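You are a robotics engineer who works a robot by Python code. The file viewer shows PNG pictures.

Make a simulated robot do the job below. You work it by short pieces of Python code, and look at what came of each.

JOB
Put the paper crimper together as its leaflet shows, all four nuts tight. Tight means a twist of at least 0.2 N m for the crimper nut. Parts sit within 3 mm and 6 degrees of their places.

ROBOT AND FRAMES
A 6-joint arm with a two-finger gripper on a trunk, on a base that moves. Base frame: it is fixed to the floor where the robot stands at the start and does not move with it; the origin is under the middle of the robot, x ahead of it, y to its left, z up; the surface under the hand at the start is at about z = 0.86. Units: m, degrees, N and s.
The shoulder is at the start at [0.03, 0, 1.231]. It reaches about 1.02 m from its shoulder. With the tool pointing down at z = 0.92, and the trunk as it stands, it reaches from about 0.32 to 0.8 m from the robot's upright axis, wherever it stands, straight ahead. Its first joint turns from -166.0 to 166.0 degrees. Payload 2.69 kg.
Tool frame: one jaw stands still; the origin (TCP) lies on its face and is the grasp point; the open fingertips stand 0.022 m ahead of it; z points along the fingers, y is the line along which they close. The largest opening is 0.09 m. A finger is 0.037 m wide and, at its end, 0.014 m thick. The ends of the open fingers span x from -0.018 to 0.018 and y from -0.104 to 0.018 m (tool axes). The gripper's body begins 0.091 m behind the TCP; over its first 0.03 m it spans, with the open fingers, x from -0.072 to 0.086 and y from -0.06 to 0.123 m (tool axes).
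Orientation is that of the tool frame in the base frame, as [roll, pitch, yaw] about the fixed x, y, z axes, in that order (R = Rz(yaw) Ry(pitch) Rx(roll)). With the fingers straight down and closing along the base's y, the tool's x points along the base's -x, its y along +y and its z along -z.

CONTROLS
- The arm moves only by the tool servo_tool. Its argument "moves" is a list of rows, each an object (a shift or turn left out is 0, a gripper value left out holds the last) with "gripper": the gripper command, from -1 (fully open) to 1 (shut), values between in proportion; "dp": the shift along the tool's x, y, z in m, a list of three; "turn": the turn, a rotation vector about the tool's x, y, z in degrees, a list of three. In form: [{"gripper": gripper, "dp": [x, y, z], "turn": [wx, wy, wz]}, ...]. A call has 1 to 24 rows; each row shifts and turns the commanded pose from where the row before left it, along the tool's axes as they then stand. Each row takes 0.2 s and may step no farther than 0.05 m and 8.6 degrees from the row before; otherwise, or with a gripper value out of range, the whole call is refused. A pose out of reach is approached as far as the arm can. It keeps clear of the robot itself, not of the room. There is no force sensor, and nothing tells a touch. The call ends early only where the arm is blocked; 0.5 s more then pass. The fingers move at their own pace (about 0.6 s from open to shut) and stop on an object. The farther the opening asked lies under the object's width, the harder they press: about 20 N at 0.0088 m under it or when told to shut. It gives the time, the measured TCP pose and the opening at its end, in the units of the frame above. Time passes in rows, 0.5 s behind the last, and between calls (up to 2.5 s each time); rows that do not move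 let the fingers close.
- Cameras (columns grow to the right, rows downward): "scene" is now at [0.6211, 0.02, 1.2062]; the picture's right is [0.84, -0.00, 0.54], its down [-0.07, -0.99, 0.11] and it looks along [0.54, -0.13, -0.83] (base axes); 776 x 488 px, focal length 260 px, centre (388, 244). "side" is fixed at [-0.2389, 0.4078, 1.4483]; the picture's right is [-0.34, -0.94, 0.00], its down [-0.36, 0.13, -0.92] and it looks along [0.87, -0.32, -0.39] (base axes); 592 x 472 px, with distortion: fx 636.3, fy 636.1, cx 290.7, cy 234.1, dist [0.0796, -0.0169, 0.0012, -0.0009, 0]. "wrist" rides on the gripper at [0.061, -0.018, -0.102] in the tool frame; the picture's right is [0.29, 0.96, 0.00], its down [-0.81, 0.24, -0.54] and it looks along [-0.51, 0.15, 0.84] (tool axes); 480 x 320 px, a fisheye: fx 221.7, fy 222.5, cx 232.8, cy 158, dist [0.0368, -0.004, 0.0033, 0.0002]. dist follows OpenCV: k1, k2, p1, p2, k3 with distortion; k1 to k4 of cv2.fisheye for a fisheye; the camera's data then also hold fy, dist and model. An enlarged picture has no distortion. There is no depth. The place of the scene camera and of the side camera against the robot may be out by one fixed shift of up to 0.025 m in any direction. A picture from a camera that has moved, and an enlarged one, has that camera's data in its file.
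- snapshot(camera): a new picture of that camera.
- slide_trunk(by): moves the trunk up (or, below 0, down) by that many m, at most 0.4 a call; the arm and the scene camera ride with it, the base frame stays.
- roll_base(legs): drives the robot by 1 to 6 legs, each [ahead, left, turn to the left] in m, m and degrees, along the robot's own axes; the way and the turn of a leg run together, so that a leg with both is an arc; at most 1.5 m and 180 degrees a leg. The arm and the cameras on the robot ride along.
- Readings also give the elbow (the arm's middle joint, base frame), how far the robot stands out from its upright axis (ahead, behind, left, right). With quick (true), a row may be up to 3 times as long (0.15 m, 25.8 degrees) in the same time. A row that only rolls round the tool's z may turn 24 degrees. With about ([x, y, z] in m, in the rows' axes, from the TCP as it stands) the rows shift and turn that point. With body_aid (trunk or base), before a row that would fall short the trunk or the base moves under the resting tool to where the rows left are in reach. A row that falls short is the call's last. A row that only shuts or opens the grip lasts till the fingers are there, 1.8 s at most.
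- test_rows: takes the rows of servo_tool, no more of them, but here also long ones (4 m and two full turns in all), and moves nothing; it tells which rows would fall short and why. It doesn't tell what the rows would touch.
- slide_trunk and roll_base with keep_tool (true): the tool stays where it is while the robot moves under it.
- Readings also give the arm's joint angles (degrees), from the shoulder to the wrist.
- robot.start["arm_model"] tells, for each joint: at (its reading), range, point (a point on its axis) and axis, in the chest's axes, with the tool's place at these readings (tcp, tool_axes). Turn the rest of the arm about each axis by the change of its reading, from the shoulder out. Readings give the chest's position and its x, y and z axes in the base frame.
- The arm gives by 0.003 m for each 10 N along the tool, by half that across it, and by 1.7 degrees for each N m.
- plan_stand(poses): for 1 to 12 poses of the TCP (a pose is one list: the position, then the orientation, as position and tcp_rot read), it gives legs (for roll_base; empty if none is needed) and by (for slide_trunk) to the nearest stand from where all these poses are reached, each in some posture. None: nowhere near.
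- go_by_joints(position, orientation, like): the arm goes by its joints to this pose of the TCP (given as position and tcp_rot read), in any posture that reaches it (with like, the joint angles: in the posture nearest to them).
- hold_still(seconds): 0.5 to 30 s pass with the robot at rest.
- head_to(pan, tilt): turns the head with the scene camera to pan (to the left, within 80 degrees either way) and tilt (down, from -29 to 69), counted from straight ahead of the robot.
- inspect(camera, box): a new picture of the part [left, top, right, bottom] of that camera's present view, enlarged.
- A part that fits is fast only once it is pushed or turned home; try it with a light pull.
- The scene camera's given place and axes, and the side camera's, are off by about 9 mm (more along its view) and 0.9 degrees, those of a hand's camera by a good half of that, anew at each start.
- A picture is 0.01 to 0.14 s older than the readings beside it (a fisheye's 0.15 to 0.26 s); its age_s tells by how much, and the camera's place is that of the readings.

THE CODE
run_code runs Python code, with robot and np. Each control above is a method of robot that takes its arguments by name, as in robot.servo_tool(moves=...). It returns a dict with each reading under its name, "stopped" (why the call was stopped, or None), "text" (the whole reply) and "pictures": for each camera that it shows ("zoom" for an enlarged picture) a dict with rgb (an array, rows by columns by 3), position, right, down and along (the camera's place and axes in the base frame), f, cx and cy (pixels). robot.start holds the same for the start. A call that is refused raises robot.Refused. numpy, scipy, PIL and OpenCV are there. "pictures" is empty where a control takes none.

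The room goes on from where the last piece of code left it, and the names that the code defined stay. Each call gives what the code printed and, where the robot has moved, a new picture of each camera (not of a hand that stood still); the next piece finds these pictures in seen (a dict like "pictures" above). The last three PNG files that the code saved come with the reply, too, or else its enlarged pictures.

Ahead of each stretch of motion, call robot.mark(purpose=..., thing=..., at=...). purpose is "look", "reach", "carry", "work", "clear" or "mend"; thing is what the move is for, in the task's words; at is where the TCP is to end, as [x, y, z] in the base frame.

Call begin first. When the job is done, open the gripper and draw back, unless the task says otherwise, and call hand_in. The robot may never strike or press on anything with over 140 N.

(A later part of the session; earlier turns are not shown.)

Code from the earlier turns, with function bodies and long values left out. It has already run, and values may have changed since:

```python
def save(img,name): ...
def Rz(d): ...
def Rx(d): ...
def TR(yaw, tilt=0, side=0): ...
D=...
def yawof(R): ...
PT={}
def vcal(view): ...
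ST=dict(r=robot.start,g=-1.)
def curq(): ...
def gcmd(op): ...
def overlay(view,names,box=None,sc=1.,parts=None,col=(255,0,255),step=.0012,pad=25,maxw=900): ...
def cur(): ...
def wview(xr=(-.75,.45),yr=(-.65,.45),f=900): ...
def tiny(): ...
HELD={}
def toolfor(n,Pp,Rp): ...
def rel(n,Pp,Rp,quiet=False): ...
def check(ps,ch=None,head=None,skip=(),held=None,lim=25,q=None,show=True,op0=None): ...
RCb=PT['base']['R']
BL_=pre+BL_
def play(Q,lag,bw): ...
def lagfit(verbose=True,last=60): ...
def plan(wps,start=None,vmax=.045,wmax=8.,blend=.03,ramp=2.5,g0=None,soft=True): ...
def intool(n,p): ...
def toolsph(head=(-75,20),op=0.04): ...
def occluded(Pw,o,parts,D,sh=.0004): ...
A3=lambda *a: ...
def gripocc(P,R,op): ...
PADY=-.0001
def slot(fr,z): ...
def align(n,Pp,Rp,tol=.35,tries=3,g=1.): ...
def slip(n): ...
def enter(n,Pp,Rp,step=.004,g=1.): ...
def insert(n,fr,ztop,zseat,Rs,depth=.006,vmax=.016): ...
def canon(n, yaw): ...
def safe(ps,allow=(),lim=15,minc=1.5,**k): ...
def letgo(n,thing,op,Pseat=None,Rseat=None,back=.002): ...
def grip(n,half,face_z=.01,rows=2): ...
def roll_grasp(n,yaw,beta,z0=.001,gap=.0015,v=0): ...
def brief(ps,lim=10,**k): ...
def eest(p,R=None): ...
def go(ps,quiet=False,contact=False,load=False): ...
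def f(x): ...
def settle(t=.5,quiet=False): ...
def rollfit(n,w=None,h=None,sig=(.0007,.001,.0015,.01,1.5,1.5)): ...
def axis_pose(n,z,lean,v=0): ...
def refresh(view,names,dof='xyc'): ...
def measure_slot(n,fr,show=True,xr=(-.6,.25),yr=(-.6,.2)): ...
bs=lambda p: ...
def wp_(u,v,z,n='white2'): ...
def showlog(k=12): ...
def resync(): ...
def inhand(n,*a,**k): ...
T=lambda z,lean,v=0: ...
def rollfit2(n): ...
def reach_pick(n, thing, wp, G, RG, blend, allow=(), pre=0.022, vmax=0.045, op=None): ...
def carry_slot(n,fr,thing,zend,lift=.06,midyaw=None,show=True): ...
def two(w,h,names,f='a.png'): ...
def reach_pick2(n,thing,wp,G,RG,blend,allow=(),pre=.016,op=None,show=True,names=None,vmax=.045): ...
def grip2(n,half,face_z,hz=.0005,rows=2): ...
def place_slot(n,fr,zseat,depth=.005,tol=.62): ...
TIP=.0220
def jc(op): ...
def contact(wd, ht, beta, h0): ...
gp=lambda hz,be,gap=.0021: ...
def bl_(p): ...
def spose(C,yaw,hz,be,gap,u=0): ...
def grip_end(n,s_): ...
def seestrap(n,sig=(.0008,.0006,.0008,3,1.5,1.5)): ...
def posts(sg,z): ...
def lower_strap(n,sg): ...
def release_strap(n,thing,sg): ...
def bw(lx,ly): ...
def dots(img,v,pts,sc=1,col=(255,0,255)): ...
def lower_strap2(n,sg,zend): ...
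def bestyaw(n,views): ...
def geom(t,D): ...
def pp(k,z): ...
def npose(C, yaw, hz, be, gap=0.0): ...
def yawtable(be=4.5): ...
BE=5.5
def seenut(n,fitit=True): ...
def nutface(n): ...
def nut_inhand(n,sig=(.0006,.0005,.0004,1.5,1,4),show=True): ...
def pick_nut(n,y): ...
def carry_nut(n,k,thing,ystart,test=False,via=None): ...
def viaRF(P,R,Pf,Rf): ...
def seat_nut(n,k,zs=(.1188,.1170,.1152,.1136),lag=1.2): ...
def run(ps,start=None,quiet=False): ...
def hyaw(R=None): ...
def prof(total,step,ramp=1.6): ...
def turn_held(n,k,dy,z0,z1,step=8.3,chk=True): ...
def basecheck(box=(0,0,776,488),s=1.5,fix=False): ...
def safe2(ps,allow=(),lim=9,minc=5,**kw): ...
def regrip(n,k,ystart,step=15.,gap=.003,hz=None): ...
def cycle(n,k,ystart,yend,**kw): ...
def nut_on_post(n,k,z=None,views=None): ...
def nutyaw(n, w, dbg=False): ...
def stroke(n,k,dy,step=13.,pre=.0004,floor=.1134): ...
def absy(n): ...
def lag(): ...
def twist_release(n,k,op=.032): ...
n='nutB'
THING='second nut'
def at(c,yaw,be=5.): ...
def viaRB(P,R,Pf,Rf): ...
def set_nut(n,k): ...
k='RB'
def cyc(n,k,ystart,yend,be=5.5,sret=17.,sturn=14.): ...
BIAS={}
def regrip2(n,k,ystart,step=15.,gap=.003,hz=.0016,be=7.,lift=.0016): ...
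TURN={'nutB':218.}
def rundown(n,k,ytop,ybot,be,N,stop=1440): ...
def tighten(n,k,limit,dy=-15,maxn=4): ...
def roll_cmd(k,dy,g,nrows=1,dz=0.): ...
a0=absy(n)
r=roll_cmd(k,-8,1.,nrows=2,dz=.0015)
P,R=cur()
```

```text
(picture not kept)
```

```python
PT['nutB']['P']=pp('RB',.1134)
import inspect as _insp
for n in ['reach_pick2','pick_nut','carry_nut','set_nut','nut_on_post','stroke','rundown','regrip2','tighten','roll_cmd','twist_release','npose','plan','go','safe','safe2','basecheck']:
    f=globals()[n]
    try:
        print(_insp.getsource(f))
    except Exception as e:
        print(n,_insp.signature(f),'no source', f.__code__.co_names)
print(cur())
```

```text
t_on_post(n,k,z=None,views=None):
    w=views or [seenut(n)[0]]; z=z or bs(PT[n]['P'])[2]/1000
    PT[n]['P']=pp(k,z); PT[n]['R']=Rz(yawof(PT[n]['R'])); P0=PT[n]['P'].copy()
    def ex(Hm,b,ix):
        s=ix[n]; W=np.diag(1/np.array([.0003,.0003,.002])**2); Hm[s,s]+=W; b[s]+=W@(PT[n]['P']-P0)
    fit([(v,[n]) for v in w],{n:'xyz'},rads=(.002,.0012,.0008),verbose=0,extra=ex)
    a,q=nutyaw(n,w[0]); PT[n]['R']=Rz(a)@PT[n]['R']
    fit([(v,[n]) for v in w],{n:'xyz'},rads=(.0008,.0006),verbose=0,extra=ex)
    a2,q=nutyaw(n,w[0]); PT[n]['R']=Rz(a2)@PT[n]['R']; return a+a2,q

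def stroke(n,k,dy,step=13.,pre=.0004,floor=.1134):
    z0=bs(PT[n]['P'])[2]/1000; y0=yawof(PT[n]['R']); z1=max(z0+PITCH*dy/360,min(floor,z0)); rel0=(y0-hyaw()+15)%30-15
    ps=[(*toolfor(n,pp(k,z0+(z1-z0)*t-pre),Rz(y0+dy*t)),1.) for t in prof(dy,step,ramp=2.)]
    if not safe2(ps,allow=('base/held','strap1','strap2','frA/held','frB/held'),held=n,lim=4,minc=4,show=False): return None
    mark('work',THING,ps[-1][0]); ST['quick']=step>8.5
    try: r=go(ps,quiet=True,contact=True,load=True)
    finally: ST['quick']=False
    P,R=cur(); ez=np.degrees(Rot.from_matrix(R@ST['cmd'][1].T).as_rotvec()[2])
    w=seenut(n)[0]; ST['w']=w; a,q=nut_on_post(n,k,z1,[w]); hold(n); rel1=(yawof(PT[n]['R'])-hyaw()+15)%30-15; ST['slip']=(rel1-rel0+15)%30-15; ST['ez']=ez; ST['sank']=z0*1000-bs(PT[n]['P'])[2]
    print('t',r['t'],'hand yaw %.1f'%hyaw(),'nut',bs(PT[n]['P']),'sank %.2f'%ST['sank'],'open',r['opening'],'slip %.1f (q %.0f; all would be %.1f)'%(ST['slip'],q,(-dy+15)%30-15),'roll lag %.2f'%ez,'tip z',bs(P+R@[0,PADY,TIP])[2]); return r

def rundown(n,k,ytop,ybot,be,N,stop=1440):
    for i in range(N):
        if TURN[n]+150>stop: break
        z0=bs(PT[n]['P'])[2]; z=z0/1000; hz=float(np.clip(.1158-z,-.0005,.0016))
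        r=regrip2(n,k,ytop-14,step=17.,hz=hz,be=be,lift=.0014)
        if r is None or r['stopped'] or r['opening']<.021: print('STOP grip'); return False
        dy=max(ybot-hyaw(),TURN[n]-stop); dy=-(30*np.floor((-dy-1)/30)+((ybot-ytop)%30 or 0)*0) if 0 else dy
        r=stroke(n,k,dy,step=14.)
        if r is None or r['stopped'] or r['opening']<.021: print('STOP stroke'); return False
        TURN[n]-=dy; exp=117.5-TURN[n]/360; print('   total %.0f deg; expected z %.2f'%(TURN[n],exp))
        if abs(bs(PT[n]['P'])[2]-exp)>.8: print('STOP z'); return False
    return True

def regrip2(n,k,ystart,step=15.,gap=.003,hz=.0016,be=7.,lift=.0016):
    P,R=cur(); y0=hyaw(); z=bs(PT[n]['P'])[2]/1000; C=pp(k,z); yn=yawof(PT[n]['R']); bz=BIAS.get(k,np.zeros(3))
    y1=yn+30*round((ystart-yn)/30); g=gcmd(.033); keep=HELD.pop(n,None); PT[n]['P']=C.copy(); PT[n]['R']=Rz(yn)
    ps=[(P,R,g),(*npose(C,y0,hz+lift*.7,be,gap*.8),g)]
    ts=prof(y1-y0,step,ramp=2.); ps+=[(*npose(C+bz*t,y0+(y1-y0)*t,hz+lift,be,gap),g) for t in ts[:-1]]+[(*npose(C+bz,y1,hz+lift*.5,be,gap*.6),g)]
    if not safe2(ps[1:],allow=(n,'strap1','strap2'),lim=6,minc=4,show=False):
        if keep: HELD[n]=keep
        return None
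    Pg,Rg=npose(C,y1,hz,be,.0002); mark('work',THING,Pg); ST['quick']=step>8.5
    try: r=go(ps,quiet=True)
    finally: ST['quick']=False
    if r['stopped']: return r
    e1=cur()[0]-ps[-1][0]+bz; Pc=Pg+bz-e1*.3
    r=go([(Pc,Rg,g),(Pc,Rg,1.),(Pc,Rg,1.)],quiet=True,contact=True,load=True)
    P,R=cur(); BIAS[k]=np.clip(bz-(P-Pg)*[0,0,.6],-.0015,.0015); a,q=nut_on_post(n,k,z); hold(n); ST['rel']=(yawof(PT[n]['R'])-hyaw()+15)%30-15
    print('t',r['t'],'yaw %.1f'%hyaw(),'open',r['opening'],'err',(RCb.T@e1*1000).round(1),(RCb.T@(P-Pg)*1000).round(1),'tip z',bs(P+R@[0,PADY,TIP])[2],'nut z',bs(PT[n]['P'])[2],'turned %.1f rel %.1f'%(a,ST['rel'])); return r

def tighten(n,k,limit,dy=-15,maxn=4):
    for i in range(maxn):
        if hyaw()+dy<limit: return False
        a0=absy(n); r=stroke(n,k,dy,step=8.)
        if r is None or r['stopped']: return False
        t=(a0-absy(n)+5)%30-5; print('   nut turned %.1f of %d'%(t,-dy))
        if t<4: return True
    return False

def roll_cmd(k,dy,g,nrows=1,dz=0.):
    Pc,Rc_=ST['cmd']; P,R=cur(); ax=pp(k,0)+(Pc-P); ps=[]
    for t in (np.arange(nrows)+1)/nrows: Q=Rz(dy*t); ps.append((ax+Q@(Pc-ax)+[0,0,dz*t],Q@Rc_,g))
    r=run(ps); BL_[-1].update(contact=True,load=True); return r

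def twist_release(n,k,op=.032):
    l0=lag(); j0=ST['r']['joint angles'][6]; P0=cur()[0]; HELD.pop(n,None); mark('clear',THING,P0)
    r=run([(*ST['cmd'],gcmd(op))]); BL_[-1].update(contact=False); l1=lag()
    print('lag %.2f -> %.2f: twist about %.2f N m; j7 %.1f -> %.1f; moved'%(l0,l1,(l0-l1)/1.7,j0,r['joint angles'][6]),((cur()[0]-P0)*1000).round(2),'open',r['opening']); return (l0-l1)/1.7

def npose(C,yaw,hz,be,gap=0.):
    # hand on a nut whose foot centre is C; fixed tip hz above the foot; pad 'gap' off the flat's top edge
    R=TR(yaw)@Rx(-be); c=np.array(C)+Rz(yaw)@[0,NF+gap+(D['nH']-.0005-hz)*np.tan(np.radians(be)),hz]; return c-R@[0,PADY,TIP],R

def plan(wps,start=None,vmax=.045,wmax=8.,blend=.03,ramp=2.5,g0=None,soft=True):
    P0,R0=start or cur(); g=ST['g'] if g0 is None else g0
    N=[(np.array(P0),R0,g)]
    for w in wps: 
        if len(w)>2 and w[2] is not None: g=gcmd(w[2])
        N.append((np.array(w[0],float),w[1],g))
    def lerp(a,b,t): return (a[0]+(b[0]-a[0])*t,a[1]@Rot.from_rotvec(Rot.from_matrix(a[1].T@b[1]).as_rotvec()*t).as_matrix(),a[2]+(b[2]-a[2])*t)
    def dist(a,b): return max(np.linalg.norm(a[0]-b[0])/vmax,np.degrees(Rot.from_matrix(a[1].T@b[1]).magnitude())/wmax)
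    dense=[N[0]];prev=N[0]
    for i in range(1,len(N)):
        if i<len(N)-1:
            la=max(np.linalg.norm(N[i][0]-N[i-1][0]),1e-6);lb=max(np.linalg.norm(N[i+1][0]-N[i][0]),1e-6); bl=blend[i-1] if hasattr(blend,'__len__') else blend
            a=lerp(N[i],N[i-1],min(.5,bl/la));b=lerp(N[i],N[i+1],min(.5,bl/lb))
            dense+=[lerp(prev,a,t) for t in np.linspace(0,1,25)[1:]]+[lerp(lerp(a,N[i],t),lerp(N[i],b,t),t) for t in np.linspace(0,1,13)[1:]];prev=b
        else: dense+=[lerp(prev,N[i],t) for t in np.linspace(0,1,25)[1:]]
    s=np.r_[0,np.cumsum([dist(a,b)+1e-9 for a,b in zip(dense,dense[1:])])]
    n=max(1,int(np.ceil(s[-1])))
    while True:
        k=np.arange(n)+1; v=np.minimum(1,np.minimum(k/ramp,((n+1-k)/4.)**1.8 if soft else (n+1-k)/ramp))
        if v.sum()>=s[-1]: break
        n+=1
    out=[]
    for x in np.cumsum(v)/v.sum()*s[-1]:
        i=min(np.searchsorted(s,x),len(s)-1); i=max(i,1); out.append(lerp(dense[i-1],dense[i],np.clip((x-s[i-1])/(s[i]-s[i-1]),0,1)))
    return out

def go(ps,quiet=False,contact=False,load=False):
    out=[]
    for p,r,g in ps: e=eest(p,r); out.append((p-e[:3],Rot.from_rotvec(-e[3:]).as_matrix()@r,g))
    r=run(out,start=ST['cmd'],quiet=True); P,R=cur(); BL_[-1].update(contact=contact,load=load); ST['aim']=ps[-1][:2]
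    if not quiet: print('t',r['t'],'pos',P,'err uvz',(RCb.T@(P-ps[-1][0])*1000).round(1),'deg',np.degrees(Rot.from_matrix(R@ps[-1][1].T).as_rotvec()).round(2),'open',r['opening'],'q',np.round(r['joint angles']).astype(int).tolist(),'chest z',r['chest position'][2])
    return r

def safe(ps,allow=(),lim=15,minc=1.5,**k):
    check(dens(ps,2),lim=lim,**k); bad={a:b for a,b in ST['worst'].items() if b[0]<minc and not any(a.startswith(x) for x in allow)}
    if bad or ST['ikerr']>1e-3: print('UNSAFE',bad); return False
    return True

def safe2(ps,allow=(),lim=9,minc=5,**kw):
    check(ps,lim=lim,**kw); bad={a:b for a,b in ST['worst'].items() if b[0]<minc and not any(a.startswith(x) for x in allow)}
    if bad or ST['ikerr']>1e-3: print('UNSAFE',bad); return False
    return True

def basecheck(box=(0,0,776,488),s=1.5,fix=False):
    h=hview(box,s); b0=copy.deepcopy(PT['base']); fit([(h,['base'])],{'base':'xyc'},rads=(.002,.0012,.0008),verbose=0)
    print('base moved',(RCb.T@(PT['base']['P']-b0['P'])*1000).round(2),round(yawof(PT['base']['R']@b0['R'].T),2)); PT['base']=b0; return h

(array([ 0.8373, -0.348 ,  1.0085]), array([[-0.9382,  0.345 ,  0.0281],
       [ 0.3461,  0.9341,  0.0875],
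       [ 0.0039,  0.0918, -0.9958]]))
at 407 s; pictures: none, as the robot has not moved
```

```python
for n,p in PT.items():
    print(n,p.get('kind',p.get('m','')),np.round(p['P'],4),round(yawof(p['R']),1),[k for k in p.keys() if k not in('P','R')])
print(D)
print(ST['r']['joint angles'],ST['r']['chest position'])
print(TURN,BIAS,THING,HELD)
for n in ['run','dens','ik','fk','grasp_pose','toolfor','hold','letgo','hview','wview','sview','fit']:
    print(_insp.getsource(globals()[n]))
```

```text
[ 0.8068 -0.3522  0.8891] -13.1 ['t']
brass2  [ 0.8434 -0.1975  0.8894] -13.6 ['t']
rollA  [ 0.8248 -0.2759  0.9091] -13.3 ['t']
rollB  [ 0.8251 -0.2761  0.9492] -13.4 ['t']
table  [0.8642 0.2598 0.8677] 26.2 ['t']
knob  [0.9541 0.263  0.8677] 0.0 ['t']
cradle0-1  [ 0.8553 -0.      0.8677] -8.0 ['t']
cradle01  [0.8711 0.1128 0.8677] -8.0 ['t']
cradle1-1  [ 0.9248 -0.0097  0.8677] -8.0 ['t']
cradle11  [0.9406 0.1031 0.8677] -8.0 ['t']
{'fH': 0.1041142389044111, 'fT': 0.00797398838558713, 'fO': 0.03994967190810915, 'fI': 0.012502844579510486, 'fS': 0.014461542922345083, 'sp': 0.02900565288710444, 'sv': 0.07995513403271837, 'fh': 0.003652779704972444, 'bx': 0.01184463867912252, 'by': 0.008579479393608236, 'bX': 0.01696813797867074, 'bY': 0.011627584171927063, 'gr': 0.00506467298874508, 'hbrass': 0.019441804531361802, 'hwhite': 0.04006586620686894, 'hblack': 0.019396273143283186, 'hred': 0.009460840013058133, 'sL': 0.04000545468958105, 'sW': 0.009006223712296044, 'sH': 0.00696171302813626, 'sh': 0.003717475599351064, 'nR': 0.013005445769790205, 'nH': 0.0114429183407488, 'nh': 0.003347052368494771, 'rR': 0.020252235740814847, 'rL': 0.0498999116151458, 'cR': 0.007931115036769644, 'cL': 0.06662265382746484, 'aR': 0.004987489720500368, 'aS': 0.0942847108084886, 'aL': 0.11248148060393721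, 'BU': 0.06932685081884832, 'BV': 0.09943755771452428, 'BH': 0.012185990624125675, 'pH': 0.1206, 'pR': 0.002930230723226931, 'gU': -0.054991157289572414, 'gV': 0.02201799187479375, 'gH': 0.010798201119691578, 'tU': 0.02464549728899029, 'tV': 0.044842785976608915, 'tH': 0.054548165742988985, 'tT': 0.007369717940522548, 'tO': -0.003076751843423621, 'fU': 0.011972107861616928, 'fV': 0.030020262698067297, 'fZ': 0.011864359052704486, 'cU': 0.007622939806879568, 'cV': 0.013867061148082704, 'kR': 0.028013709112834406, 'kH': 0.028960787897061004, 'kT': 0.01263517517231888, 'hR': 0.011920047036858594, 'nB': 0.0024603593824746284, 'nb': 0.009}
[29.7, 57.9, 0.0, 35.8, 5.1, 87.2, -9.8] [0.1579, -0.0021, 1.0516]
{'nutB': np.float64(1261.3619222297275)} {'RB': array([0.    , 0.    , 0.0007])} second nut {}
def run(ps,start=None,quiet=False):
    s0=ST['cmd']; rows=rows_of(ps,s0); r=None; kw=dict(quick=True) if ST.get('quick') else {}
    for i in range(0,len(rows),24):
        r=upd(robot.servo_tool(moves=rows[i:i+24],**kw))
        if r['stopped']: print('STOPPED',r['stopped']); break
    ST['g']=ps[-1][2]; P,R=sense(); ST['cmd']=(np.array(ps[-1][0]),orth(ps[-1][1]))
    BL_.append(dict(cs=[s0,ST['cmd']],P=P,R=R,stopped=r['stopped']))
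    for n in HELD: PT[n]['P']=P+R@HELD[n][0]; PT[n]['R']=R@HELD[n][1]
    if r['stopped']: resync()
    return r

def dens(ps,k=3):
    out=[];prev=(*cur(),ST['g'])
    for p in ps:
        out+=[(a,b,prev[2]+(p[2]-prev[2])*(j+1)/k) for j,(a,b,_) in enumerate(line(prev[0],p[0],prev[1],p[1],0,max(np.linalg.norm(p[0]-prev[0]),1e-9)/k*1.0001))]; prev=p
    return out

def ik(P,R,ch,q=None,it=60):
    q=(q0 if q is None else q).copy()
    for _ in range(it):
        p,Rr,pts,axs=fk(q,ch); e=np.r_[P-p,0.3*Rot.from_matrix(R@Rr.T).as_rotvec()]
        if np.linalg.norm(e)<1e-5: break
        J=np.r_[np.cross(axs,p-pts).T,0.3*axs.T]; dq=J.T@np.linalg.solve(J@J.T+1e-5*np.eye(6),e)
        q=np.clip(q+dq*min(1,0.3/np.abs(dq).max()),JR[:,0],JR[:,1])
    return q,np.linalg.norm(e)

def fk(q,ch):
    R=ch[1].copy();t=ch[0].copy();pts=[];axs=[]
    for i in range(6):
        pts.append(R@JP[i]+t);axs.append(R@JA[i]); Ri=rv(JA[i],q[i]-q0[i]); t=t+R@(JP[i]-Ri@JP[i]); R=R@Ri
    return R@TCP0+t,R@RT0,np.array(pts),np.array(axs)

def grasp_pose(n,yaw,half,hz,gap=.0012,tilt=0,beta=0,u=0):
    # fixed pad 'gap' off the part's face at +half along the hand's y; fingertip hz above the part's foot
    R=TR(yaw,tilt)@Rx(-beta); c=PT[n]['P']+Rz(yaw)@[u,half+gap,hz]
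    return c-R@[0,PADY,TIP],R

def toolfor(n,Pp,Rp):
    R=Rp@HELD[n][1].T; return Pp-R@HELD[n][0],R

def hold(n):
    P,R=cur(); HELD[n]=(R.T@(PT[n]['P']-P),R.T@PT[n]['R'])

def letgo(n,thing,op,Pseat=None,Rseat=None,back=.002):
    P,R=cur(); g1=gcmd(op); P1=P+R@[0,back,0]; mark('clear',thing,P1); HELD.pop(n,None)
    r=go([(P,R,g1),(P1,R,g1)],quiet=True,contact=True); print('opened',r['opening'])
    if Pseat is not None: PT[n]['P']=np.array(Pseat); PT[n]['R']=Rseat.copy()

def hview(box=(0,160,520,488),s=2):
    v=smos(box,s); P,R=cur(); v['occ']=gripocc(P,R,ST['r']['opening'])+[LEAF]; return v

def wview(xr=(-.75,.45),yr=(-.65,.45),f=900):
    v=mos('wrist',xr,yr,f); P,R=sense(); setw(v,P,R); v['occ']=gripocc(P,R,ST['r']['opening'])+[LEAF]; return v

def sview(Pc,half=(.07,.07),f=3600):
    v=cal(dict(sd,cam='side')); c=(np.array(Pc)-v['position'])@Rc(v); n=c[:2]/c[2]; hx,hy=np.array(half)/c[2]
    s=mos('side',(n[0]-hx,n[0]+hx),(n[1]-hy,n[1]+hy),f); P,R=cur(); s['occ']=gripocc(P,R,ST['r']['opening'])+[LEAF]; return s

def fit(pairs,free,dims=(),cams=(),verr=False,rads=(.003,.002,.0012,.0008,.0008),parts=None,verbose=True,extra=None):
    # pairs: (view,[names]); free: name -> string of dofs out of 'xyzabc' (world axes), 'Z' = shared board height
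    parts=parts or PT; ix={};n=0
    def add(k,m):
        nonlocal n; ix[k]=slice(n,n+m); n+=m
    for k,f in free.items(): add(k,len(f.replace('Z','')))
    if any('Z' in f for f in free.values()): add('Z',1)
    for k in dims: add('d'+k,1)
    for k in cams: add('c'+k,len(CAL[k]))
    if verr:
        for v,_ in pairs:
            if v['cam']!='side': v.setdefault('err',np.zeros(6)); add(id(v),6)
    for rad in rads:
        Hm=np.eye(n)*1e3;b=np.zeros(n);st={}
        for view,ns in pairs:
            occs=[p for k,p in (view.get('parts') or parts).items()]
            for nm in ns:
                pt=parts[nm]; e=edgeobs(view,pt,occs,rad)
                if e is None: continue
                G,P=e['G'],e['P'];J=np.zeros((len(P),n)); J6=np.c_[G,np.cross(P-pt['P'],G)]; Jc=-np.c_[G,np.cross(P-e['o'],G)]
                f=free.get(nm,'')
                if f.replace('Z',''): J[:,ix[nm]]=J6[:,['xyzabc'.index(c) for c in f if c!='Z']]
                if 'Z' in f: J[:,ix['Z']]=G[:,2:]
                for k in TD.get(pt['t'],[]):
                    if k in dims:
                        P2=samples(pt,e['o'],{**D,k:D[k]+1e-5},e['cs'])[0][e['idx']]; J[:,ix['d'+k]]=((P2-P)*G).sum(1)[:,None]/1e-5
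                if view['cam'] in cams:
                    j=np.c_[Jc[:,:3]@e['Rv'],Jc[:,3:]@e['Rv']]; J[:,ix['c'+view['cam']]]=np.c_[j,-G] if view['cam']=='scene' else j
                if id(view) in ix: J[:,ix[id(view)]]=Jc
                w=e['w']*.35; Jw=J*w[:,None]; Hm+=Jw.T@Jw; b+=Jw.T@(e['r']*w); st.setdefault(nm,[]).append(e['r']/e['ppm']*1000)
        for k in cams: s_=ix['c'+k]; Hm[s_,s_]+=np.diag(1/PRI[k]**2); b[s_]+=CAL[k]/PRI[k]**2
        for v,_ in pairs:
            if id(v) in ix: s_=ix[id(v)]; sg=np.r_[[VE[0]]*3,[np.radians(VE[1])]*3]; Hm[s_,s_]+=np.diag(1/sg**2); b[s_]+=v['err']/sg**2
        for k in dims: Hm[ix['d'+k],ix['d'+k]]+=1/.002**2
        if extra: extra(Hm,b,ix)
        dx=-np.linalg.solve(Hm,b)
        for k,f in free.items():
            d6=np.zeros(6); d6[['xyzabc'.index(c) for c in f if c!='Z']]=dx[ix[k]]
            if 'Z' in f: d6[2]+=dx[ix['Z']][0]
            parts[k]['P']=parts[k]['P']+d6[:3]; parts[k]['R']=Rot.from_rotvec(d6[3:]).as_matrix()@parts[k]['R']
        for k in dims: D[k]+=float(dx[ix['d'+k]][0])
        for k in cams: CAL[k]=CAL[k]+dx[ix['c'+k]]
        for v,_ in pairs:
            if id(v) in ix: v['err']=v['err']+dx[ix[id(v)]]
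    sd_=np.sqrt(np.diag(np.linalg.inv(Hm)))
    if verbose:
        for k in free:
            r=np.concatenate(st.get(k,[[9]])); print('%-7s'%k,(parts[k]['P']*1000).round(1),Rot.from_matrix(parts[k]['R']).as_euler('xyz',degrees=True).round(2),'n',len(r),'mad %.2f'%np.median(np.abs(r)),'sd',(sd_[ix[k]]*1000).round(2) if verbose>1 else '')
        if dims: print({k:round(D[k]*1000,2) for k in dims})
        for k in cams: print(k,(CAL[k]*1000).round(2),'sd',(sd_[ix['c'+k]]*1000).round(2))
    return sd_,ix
at 407 s; pictures: none, as the robot has not moved
```

```python
for n in ['nutA','nutB','nutC','nutD','strap1','strap2','base','board']: print(n,PT[n]['t'],PT[n]['P'].round(4),round(yawof(PT[n]['R']),1))
P,R=cur()
for y in (66.2,96.2):
    G,RG=npose(PT['nutC']['P'],y,.0010,BE,.002)
    wp=[(P+R@[0,.0015,0]+[0,0,.022],R,None),(np.array([.76,-.22,1.034]),TR(-5)@Rx(-5),None),(np.array([.70,.10,1.0]),TR(y-25)@Rx(-BE),.033),(G+[0,0,.05],RG,.033)]
    ps=plan(wp+[(G+[0,0,.016],RG,.033)],blend=[.01,.06,.08,.03])
    print(y,G.round(4)); safe(ps+[(G,RG,ps[-1][2])],allow=('nutC:fix','board:fix','board:mov'),lim=25)
s=robot.snapshot(camera='side'); save(s['pictures']['side']['rgb'],'a.png')
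```

```text
nutA nut12 [ 0.7788 -0.3468  0.9882] 20.3
nutB nut12 [ 0.8354 -0.3598  0.9881] -39.9
nutC nut12 [0.6925 0.2938 0.868 ] 6.2
nutD nut12 [0.8319 0.3436 0.868 ] 8.3
strap1 strap [ 0.8071 -0.3533  0.9809] -13.0
strap2 strap [ 0.8431 -0.1975  0.9807] -13.0
base base [ 0.8251 -0.2754  0.8747] -13.0
board board [0.8217 0.1304 0.8675] -7.9
66.2 [0.6802 0.2992 0.8909]
rows 42 ik err 0.0000 q end [-29.  39.  92.   5.  52. -40.] max dq [2. 4. 8. 0. 4. 2.] {'leaflet:cam': (-4.5, 10), 'board:mov': (0.6, 41), 'nutB:fix': (1.5, 0), 'nutC:fix': (1.6, 41), 'board:fix': (1.9, 41), 'nutC:mov': (3.8, 41), 'nutB:mov': (4.9, 0), 'strap1:fix': (9.9, 0), 'nutA:mov': (10, 4), 'base:fix': (12, 0), 'strap1:mov': (13, 0), 'base:mov': (16, 2), 'red2:fix': (18, 0), 'shelf:arm': (18, 5), 'frB:fix': (19, 0), 'red2:mov': (19, 0), 'frB:mov': (21, 0)}
UNSAFE {'leaflet:cam': (-4.5, 10)}
96.2 [0.6791 0.2923 0.8909]
rows 44 ik err 0.0000 q end [-30.  39.  92.   3.  54. -68.] max dq [2. 5. 9. 0. 4. 3.] {'leaflet:cam': (-4.8, 10), 'board:mov': (0.6, 43), 'nutB:fix': (1.6, 0), 'nutC:fix': (1.6, 43), 'board:fix': (1.9, 43), 'nutC:mov': (3.8, 43), 'nutB:mov': (4.9, 0), 'strap1:fix': (10, 0), 'nutA:mov': (10, 4), 'base:fix': (12, 0), 'strap1:mov': (13, 0), 'base:mov': (16, 2), 'shelf:arm': (18, 5), 'frB:fix': (19, 0), 'red2:mov': (19, 0), 'red2:fix': (19, 0), 'frB:mov': (21, 0)}
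UNSAFE {'leaflet:cam': (-4.8, 10)}
at 407 s; pictures: a.png
```

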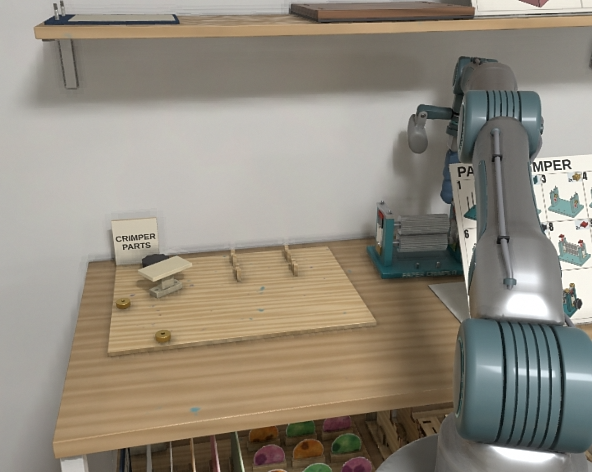

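```python
P,R=cur(); y=96.2
G,RG=npose(PT['nutC']['P'],y,.0010,BE,.002)
wp=[(P+R@[0,.0015,0]+[0,0,.023],R,None),(np.array([.815,-.17,1.033]),TR(5)@Rx(-5),None),(np.array([.715,.17,.985]),TR(y-15)@Rx(-BE),.033),(G+[0,0,.045],RG,.033)]
bl=[.008,.06,.08,.03]
ps=plan(wp+[(G+[0,0,.016],RG,.033)],blend=bl)
print(y,G.round(4)); safe(ps+[(G,RG,ps[-1][2])],allow=('nutC:fix','board:fix','board:mov'),lim=25)
for p in ps[:8]: print(bs(p[0]+p[1]@[0,PADY,TIP]))
```

```text
96.2 [0.6791 0.2923 0.8909]
rows 42 ik err 0.0000 q end [-30.  39.  92.   3.  54. -68.] max dq [2. 3. 6. 0. 3. 3.] {'board:mov': (0.6, 41), 'nutB:fix': (1.4, 0), 'nutC:fix': (1.6, 41), 'board:fix': (1.9, 41), 'nutC:mov': (3.8, 41), 'nutB:mov': (5.2, 0), 'strap1:fix': (10, 0), 'base:fix': (12, 0), 'base:mov': (13, 10), 'strap1:mov': (14, 0), 'shelf:arm': (14, 8), 'strap2:mov': (18, 11), 'frB:fix': (19, 0), 'red2:mov': (19, 0), 'red2:fix': (19, 0), 'frB:mov': (21, 0), 'nutA:mov': (21, 3), 'strap2:fix': (23, 9)}
UNSAFE {'nutB:fix': (1.4, 0)}
[ 28.45 -64.68 129.77]
[ 16.77 -33.19 135.26]
[  0.93   8.91 135.61]
[-14.95  50.98 135.92]
[-32.31  92.42 134.8 ]
[-51.17 130.84 131.44]
[-69.73 164.19 126.7 ]
[-88.2  196.41 121.67]
at 407 s; pictures: none, as the robot has not moved
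```

```python
THING='third nut'
ok=reach_pick2('nutC',THING,wp,G,RG,bl,allow=('nutB:fix',),op=.033,pre=.016); print(ok)
w,h=seenut('nutC')
two(w,h,['nutC'])
```

```text
rows 42 ik err 0.0000 q end [-30.  39.  92.   3.  54. -68.] max dq [2. 3. 6. 0. 3. 3.] {'board:mov': (0.6, 41), 'nutB:fix': (1.4, 0), 'nutC:fix': (1.6, 41), 'board:fix': (1.9, 41), 'nutC:mov': (3.8, 41), 'nutB:mov': (5.2, 0)}
t 411.6 pos [0.68   0.2918 0.9078] err uvz [ 1.  -0.3  0.8] deg [ 0.15 -0.05 -0.08] open 0.0324 q [-30, 37, 0, 92, 3, 56, -68] chest z 1.0523
True
at 412 s; pictures: scene, wrist, side, a.png
```

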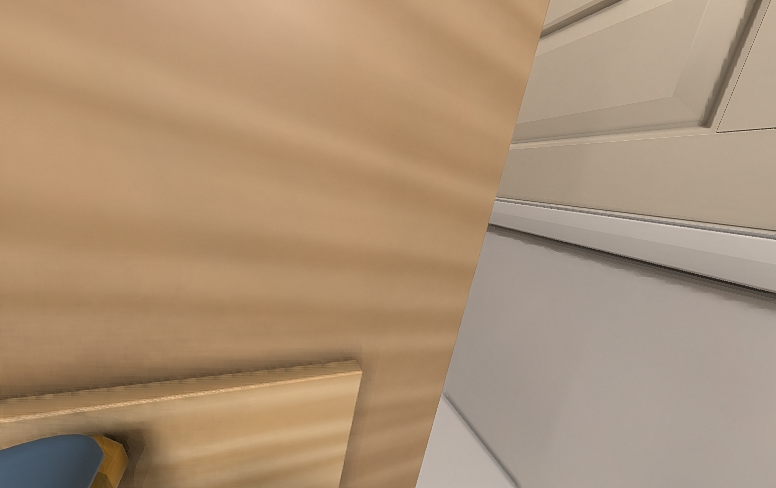

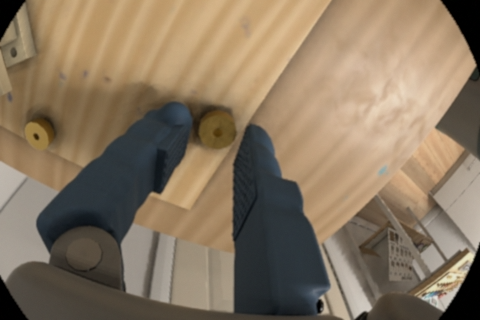

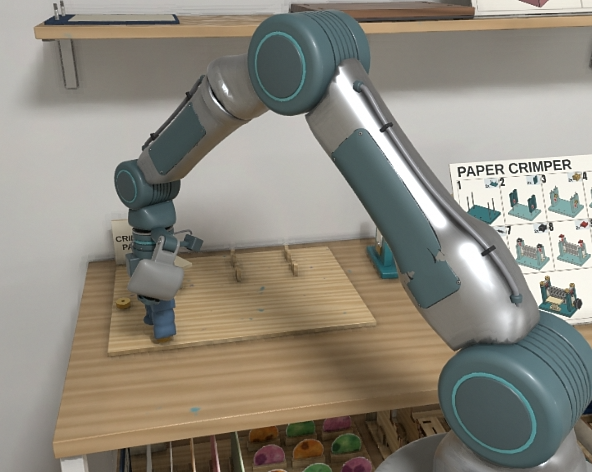

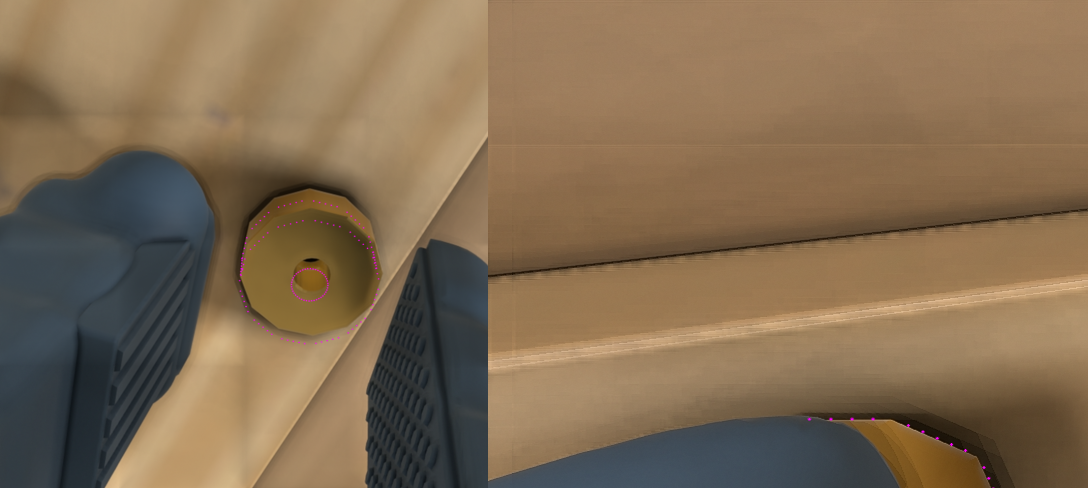

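```python
r=pick_nut('nutC',96.2); print(r['opening'])
```

```text
t 412.7 pos [0.6802 0.2924 0.8908] err uvz [ 0.6  0.2 -0.1] deg [ 0.13 -0.06 -0.08] open 0.0324 q [-30, 39, 0, 92, 3, 54, -68] chest z 1.0523
tip 0.87 face [ 0.02 -0.93 11.8 ]
t 413.6 pos [0.6813 0.2924 0.8913] err uvz [0.5 0.  0.6] deg [-0.05  0.06  0.  ] open 0.024 q [-30, 39, 0, 92, 3, 54, -68] chest z 1.0523
nutC    [692.3 293.2 867.9] [ 0.15 -0.42  6.3 ] n 58 mad 0.05 sd [ 0.2   0.23  0.35 14.08 17.38 26.88]
moved in hand mm [0.59 0.36 0.09] deg [ 0.42 -0.14 -0.09]
held [  0.45 -13.29  22.15]
0.024
at 414 s; pictures: scene, wrist, side, a.png
```

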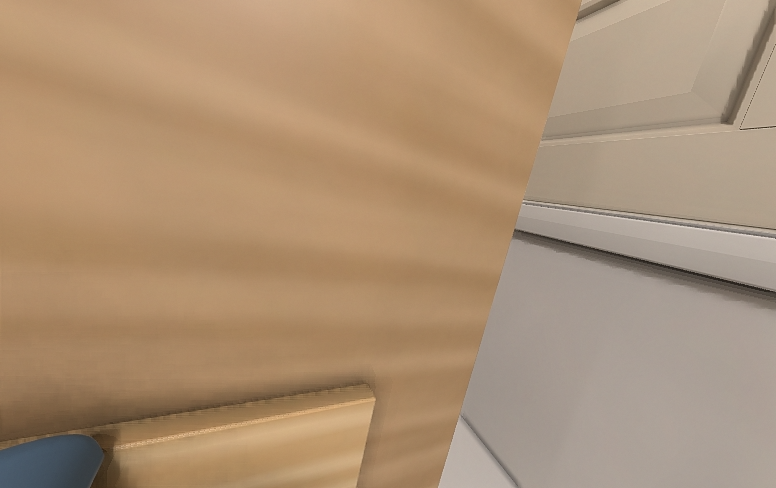

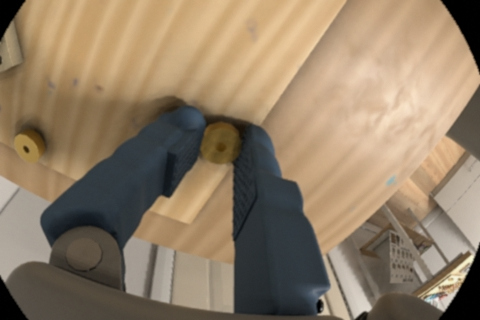

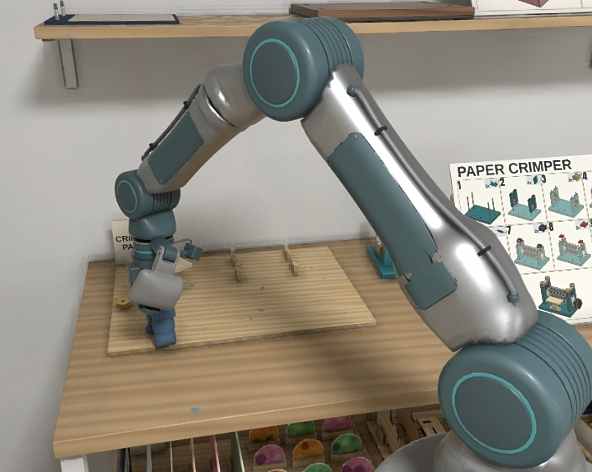

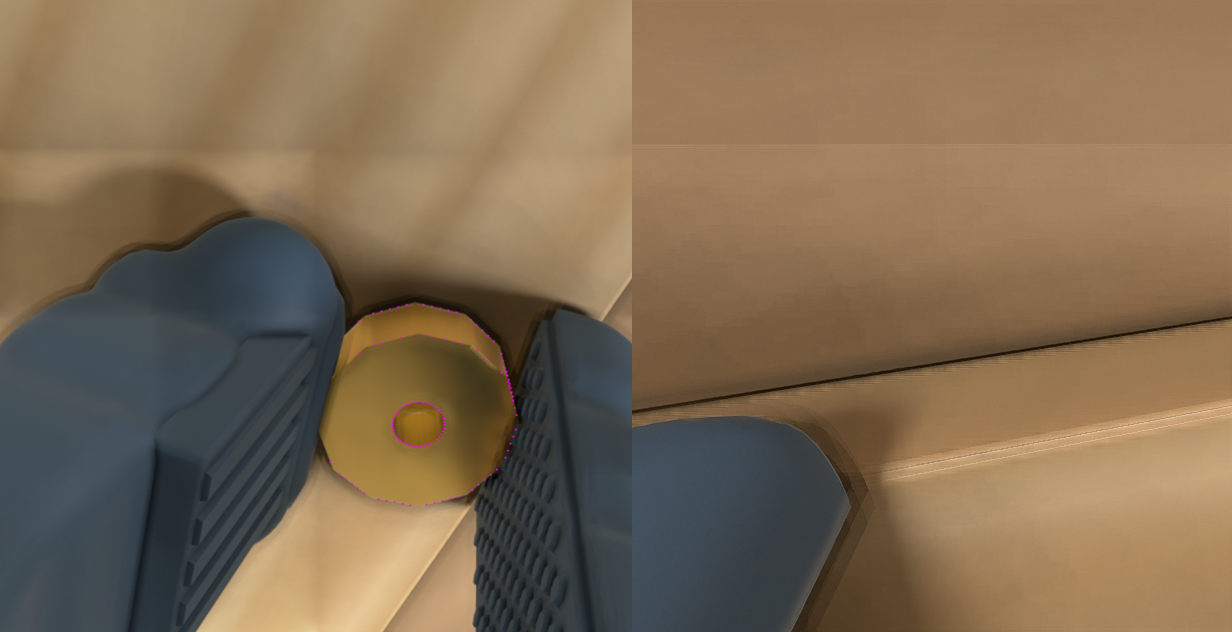

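```python
for k in ('LF','LB'):
  print(k)
  for y in (150,125,110,95,65,35,0,-30,-60,-90,-120,-150,-175):
    Pq,Rq=npose(pp(k,.1134),y,.0018,5.5,.003)
    qs=curq().copy(); qs[5]=np.radians(np.clip(-y-15,-170,170))
    check([(Pq,Rq,gcmd(.033))],q=qs,show=False,skip=('nutC',))
    print(y,'ik %.4f'%ST['ikerr'],ST['Q'][-1].round(0),{str(a):b[0] for a,b in sorted(ST['worst'].items(),key=lambda x:x[1]) if b[0]<20 and not a.startswith(('strap','red','fr'))})
```

```text
LF
150 ik 0.0000 [  16.   41.   68.   -5.   72. -165.] {'base:mov': 13, 'base:fix': 13}
125 ik 0.0000 [  17.   42.   67.   -4.   75. -140.] {'leaflet:pod': 12, 'base:mov': 13, 'base:fix': 13}
110 ik 0.0000 [  17.   42.   67.   -3.   76. -126.] {'base:mov': 13, 'base:fix': 13, 'leaflet:pod': 15}
95 ik 0.0000 [  17.   42.   66.   -2.   77. -111.] {'base:mov': 12, 'base:fix': 13}
65 ik 0.0000 [ 17.  42.  66.   1.  77. -82.] {'base:mov': 11, 'base:fix': 13}
35 ik 0.0000 [ 18.  42.  67.   4.  76. -54.] {'base:mov': 13, 'base:fix': 13}
0 ik 0.0000 [ 18.  41.  68.   6.  73. -20.] {'base:mov': 13, 'base:fix': 13}
-30 ik 0.0000 [18. 40. 69.  6. 69. 10.] {'base:mov': 13, 'base:fix': 13}
-60 ik 0.0000 [18. 40. 70.  5. 66. 41.] {'base:mov': 13, 'base:fix': 13}
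-90 ik 0.0000 [17. 39. 71.  2. 64. 72.] {'base:mov': 13, 'base:fix': 13}
-120 ik 0.0000 [ 17.  39.  71.  -1.  64. 104.] {'base:mov': 13, 'base:fix': 13}
-150 ik 0.0000 [ 17.  40.  70.  -4.  66. 135.] {'base:mov': 13, 'base:fix': 13}
-175 ik 0.0000 [ 16.  40.  70.  -5.  68. 160.] {'base:mov': 13, 'base:fix': 13}
LB
150 ik 0.0000 [  16.   52.   47.   -5.   82. -165.] {'base:mov': 13, 'base:fix': 13}
125 ik 0.0000 [  16.   53.   46.   -4.   85. -141.] {'base:mov': 13, 'base:fix': 13}
110 ik 0.0000 [  16.   53.   45.   -3.   86. -126.] {'base:mov': 13, 'base:fix': 13}
95 ik 0.0000 [  17.   54.   44.   -2.   87. -111.] {'base:mov': 13, 'base:fix': 13}
65 ik 0.0000 [ 17.  54.  44.   1.  88. -82.] {'base:mov': 13, 'base:fix': 13}
35 ik 0.0000 [ 17.  53.  45.   3.  86. -53.] {'base:mov': 13, 'base:fix': 13}
0 ik 0.0000 [ 17.  52.  47.   5.  82. -18.] {'base:mov': 13, 'base:fix': 13}
-30 ik 0.0000 [17. 51. 49.  6. 79. 12.] {'base:mov': 13, 'base:fix': 13, 'wall:pod': 18}
-60 ik 0.0000 [17. 50. 51.  4. 75. 42.] {'wall:pod': -2.7, 'base:mov': 13, 'base:fix': 13}
-90 ik 0.0000 [17. 50. 52.  2. 73. 73.] {'wall:pod': -3.0, 'base:mov': 11, 'base:fix': 13}
-120 ik 0.0000 [ 17.  50.  52.  -1.  73. 104.] {'wall:pod': 11, 'base:mov': 12, 'base:fix': 13}
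-150 ik 0.0000 [ 16.  50.  51.  -4.  75. 135.] {'base:mov': 13, 'base:fix': 13}
-175 ik 0.0000 [ 16.  51.  49.  -5.  78. 160.] {'base:mov': 13, 'base:fix': 13}
at 414 s; pictures: none, as the robot has not moved
```

```python
def via(P,R,Pf,Rf): return [(P+[0,0,.05],R),(np.array([.77,-.03,Pf[2]+.012]),Rf),(Pf+[0,0,.012],Rf)],[.03,.08,.012]
print(carry_nut('nutC','LF',THING,107,via=via))
w,h=seenut('nutC'); two(w,h,['nutC','base','strap2'])
```

```text
rows 17
rows 34 ik err 0.0000 q end [  16.   42.   64.   -3.   78. -123.] max dq [2. 1. 2. 0. 2. 2.] {'base/held': (7.6, 33), 'board/held': (8.4, 0), 'board:mov': (10, 0), 'board:fix': (10, 0), 'strap2/held': (11, 33), 'shelf:arm': (12, 29), 'strap2:mov': (13, 33), 'strap2:fix': (13, 33), 'base:mov': (14, 33), 'base:fix': (14, 33)}
t 418.0 pos [ 0.805  -0.1945  1.0214] err uvz [ 0.9 -0.6 -0.8] deg [-0.19  0.06  0.15] open 0.024 q [16, 41, 0, 66, -4, 78, -122] chest z 1.0525
nutC    [ 815.6 -191.8  998. ] [-0.15  0.06 17.48] n 58 mad 0.04 sd [ 0.22  0.21  0.35 14.23 17.3  26.9 ]
moved in hand mm [-0.    0.02 -0.01] deg [ 0.06  0.   -0.15]
held [  0.44 -13.28  22.13]
nutC off target (u,v,z) mm [ 0.87 -0.68  2.71] deg [-0.16 -0.03  0.3 ]
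True
at 418 s; pictures: scene, wrist, side, a.png
```

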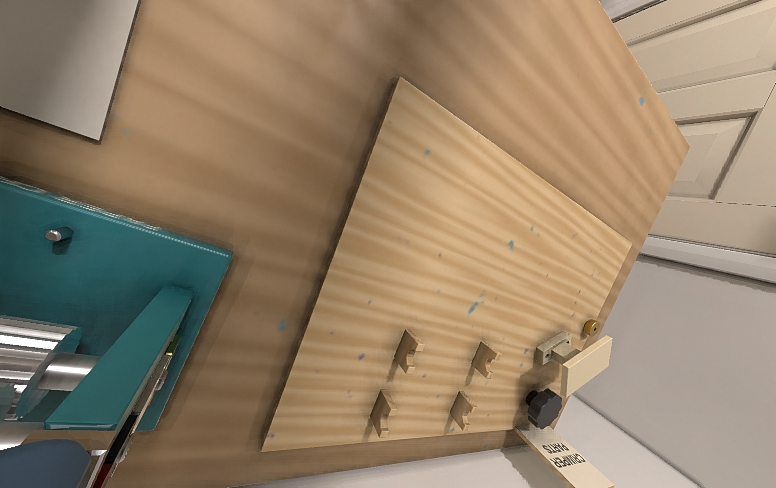

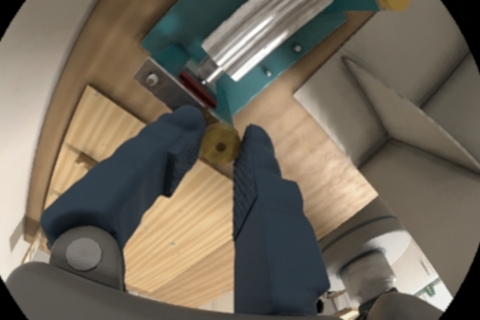

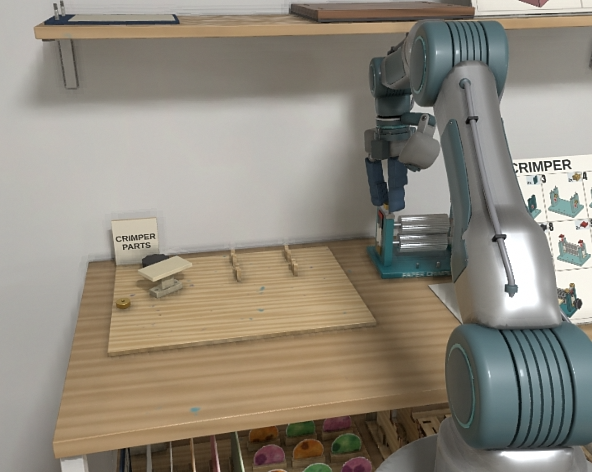

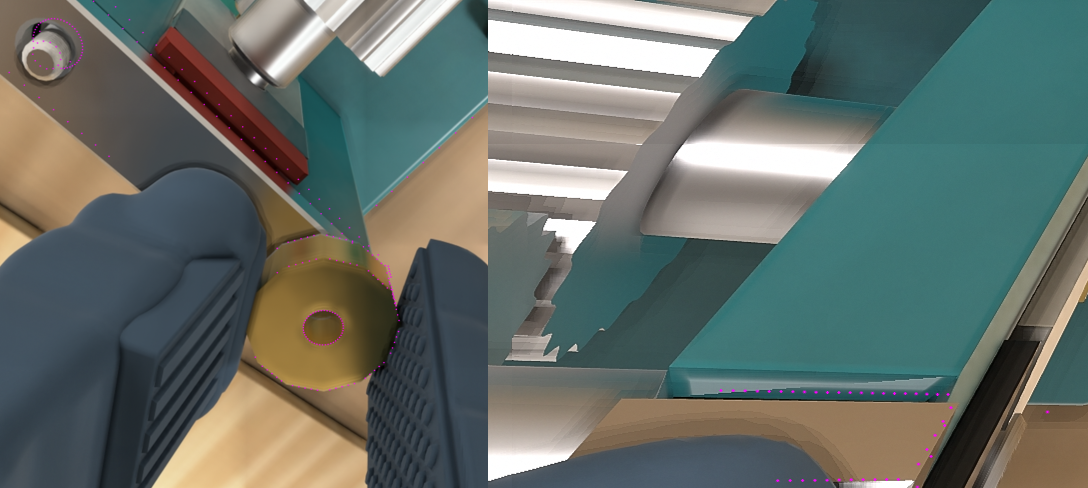

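```python
h=basecheck(box=(0,150,300,488),s=2.5)
save(overlay(h,['base','frA','strap2'],box=(0,0,750,845)),'a.png')
print(ST['r'].get('t'))
w=wview((-.6,.15),(-.6,.15),1200); save(overlay(w,['base','strap2','frA'],box=(0,0,900,900)),'b.png')
print({k:(round(bs(v['P'])[0],1),round(bs(v['P'])[1],1)) for k,v in PT.items() if k.startswith('fr')})
```

```text
base moved [-0.49  0.59  0.  ] 0.05
418.0
{'frA': (np.float64(0.5), np.float64(79.8)), 'frB': (np.float64(-0.8), np.float64(-80.7))}
at 418 s; pictures: a.png, b.png
```

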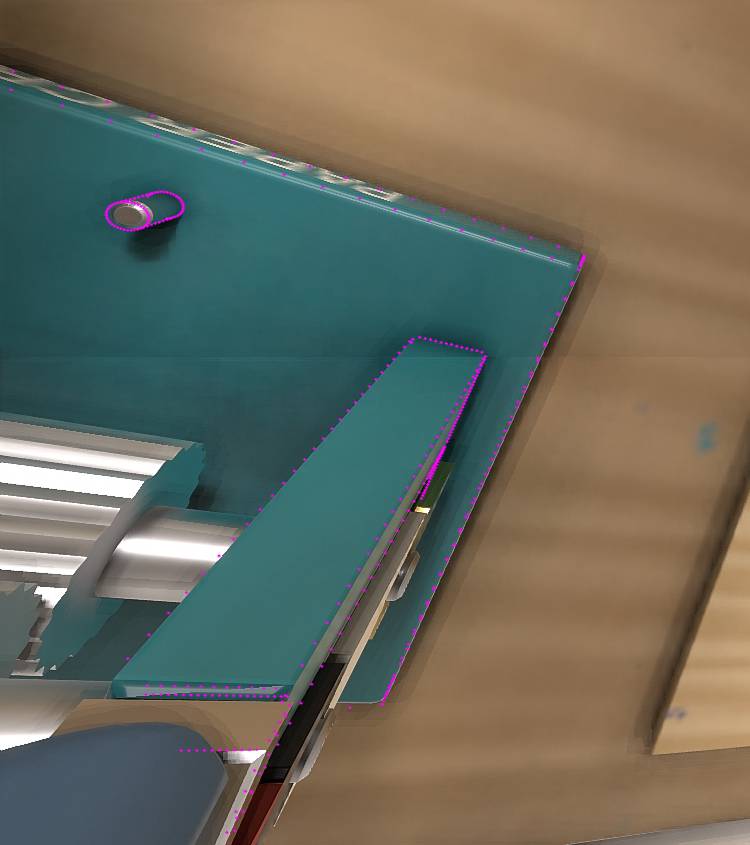

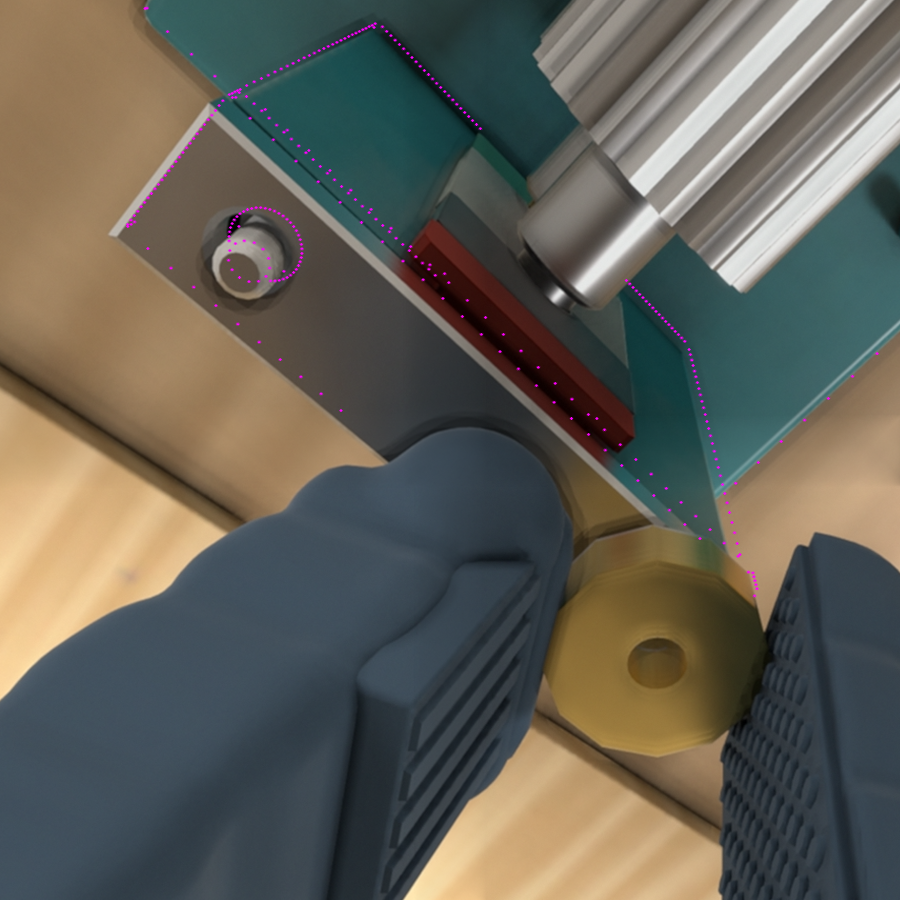

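```python
n,k='nutC','LF'; Rn=Rz(yawof(PT[n]['R'])); off=RCb@np.array([-.0002,.0004,0])
go([(*toolfor(n,pp(k,.1220)+off,Rn),1.)],quiet=True); d,a=rel(n,pp(k,.1220),Rn)
w=wview((-.6,.15),(-.6,.15),1200); save(overlay(w,['base','strap2'],box=(0,0,900,900)),'b.png')
dots_=[pp('LB',.1206)+RCb@np.array([.002*np.cos(t),.002*np.sin(t),0]) for t in np.linspace(0,6.28,16)]
save(dots(w['rgb'].copy(),vcal(w),np.array(dots_),1),'a.png')
```

```text
nutC off target (u,v,z) mm [ 0.49  0.09 -0.5 ] deg [-0.13 -0.03 -0.  ]
at 418 s; pictures: scene, wrist, side, b.png, a.png
```

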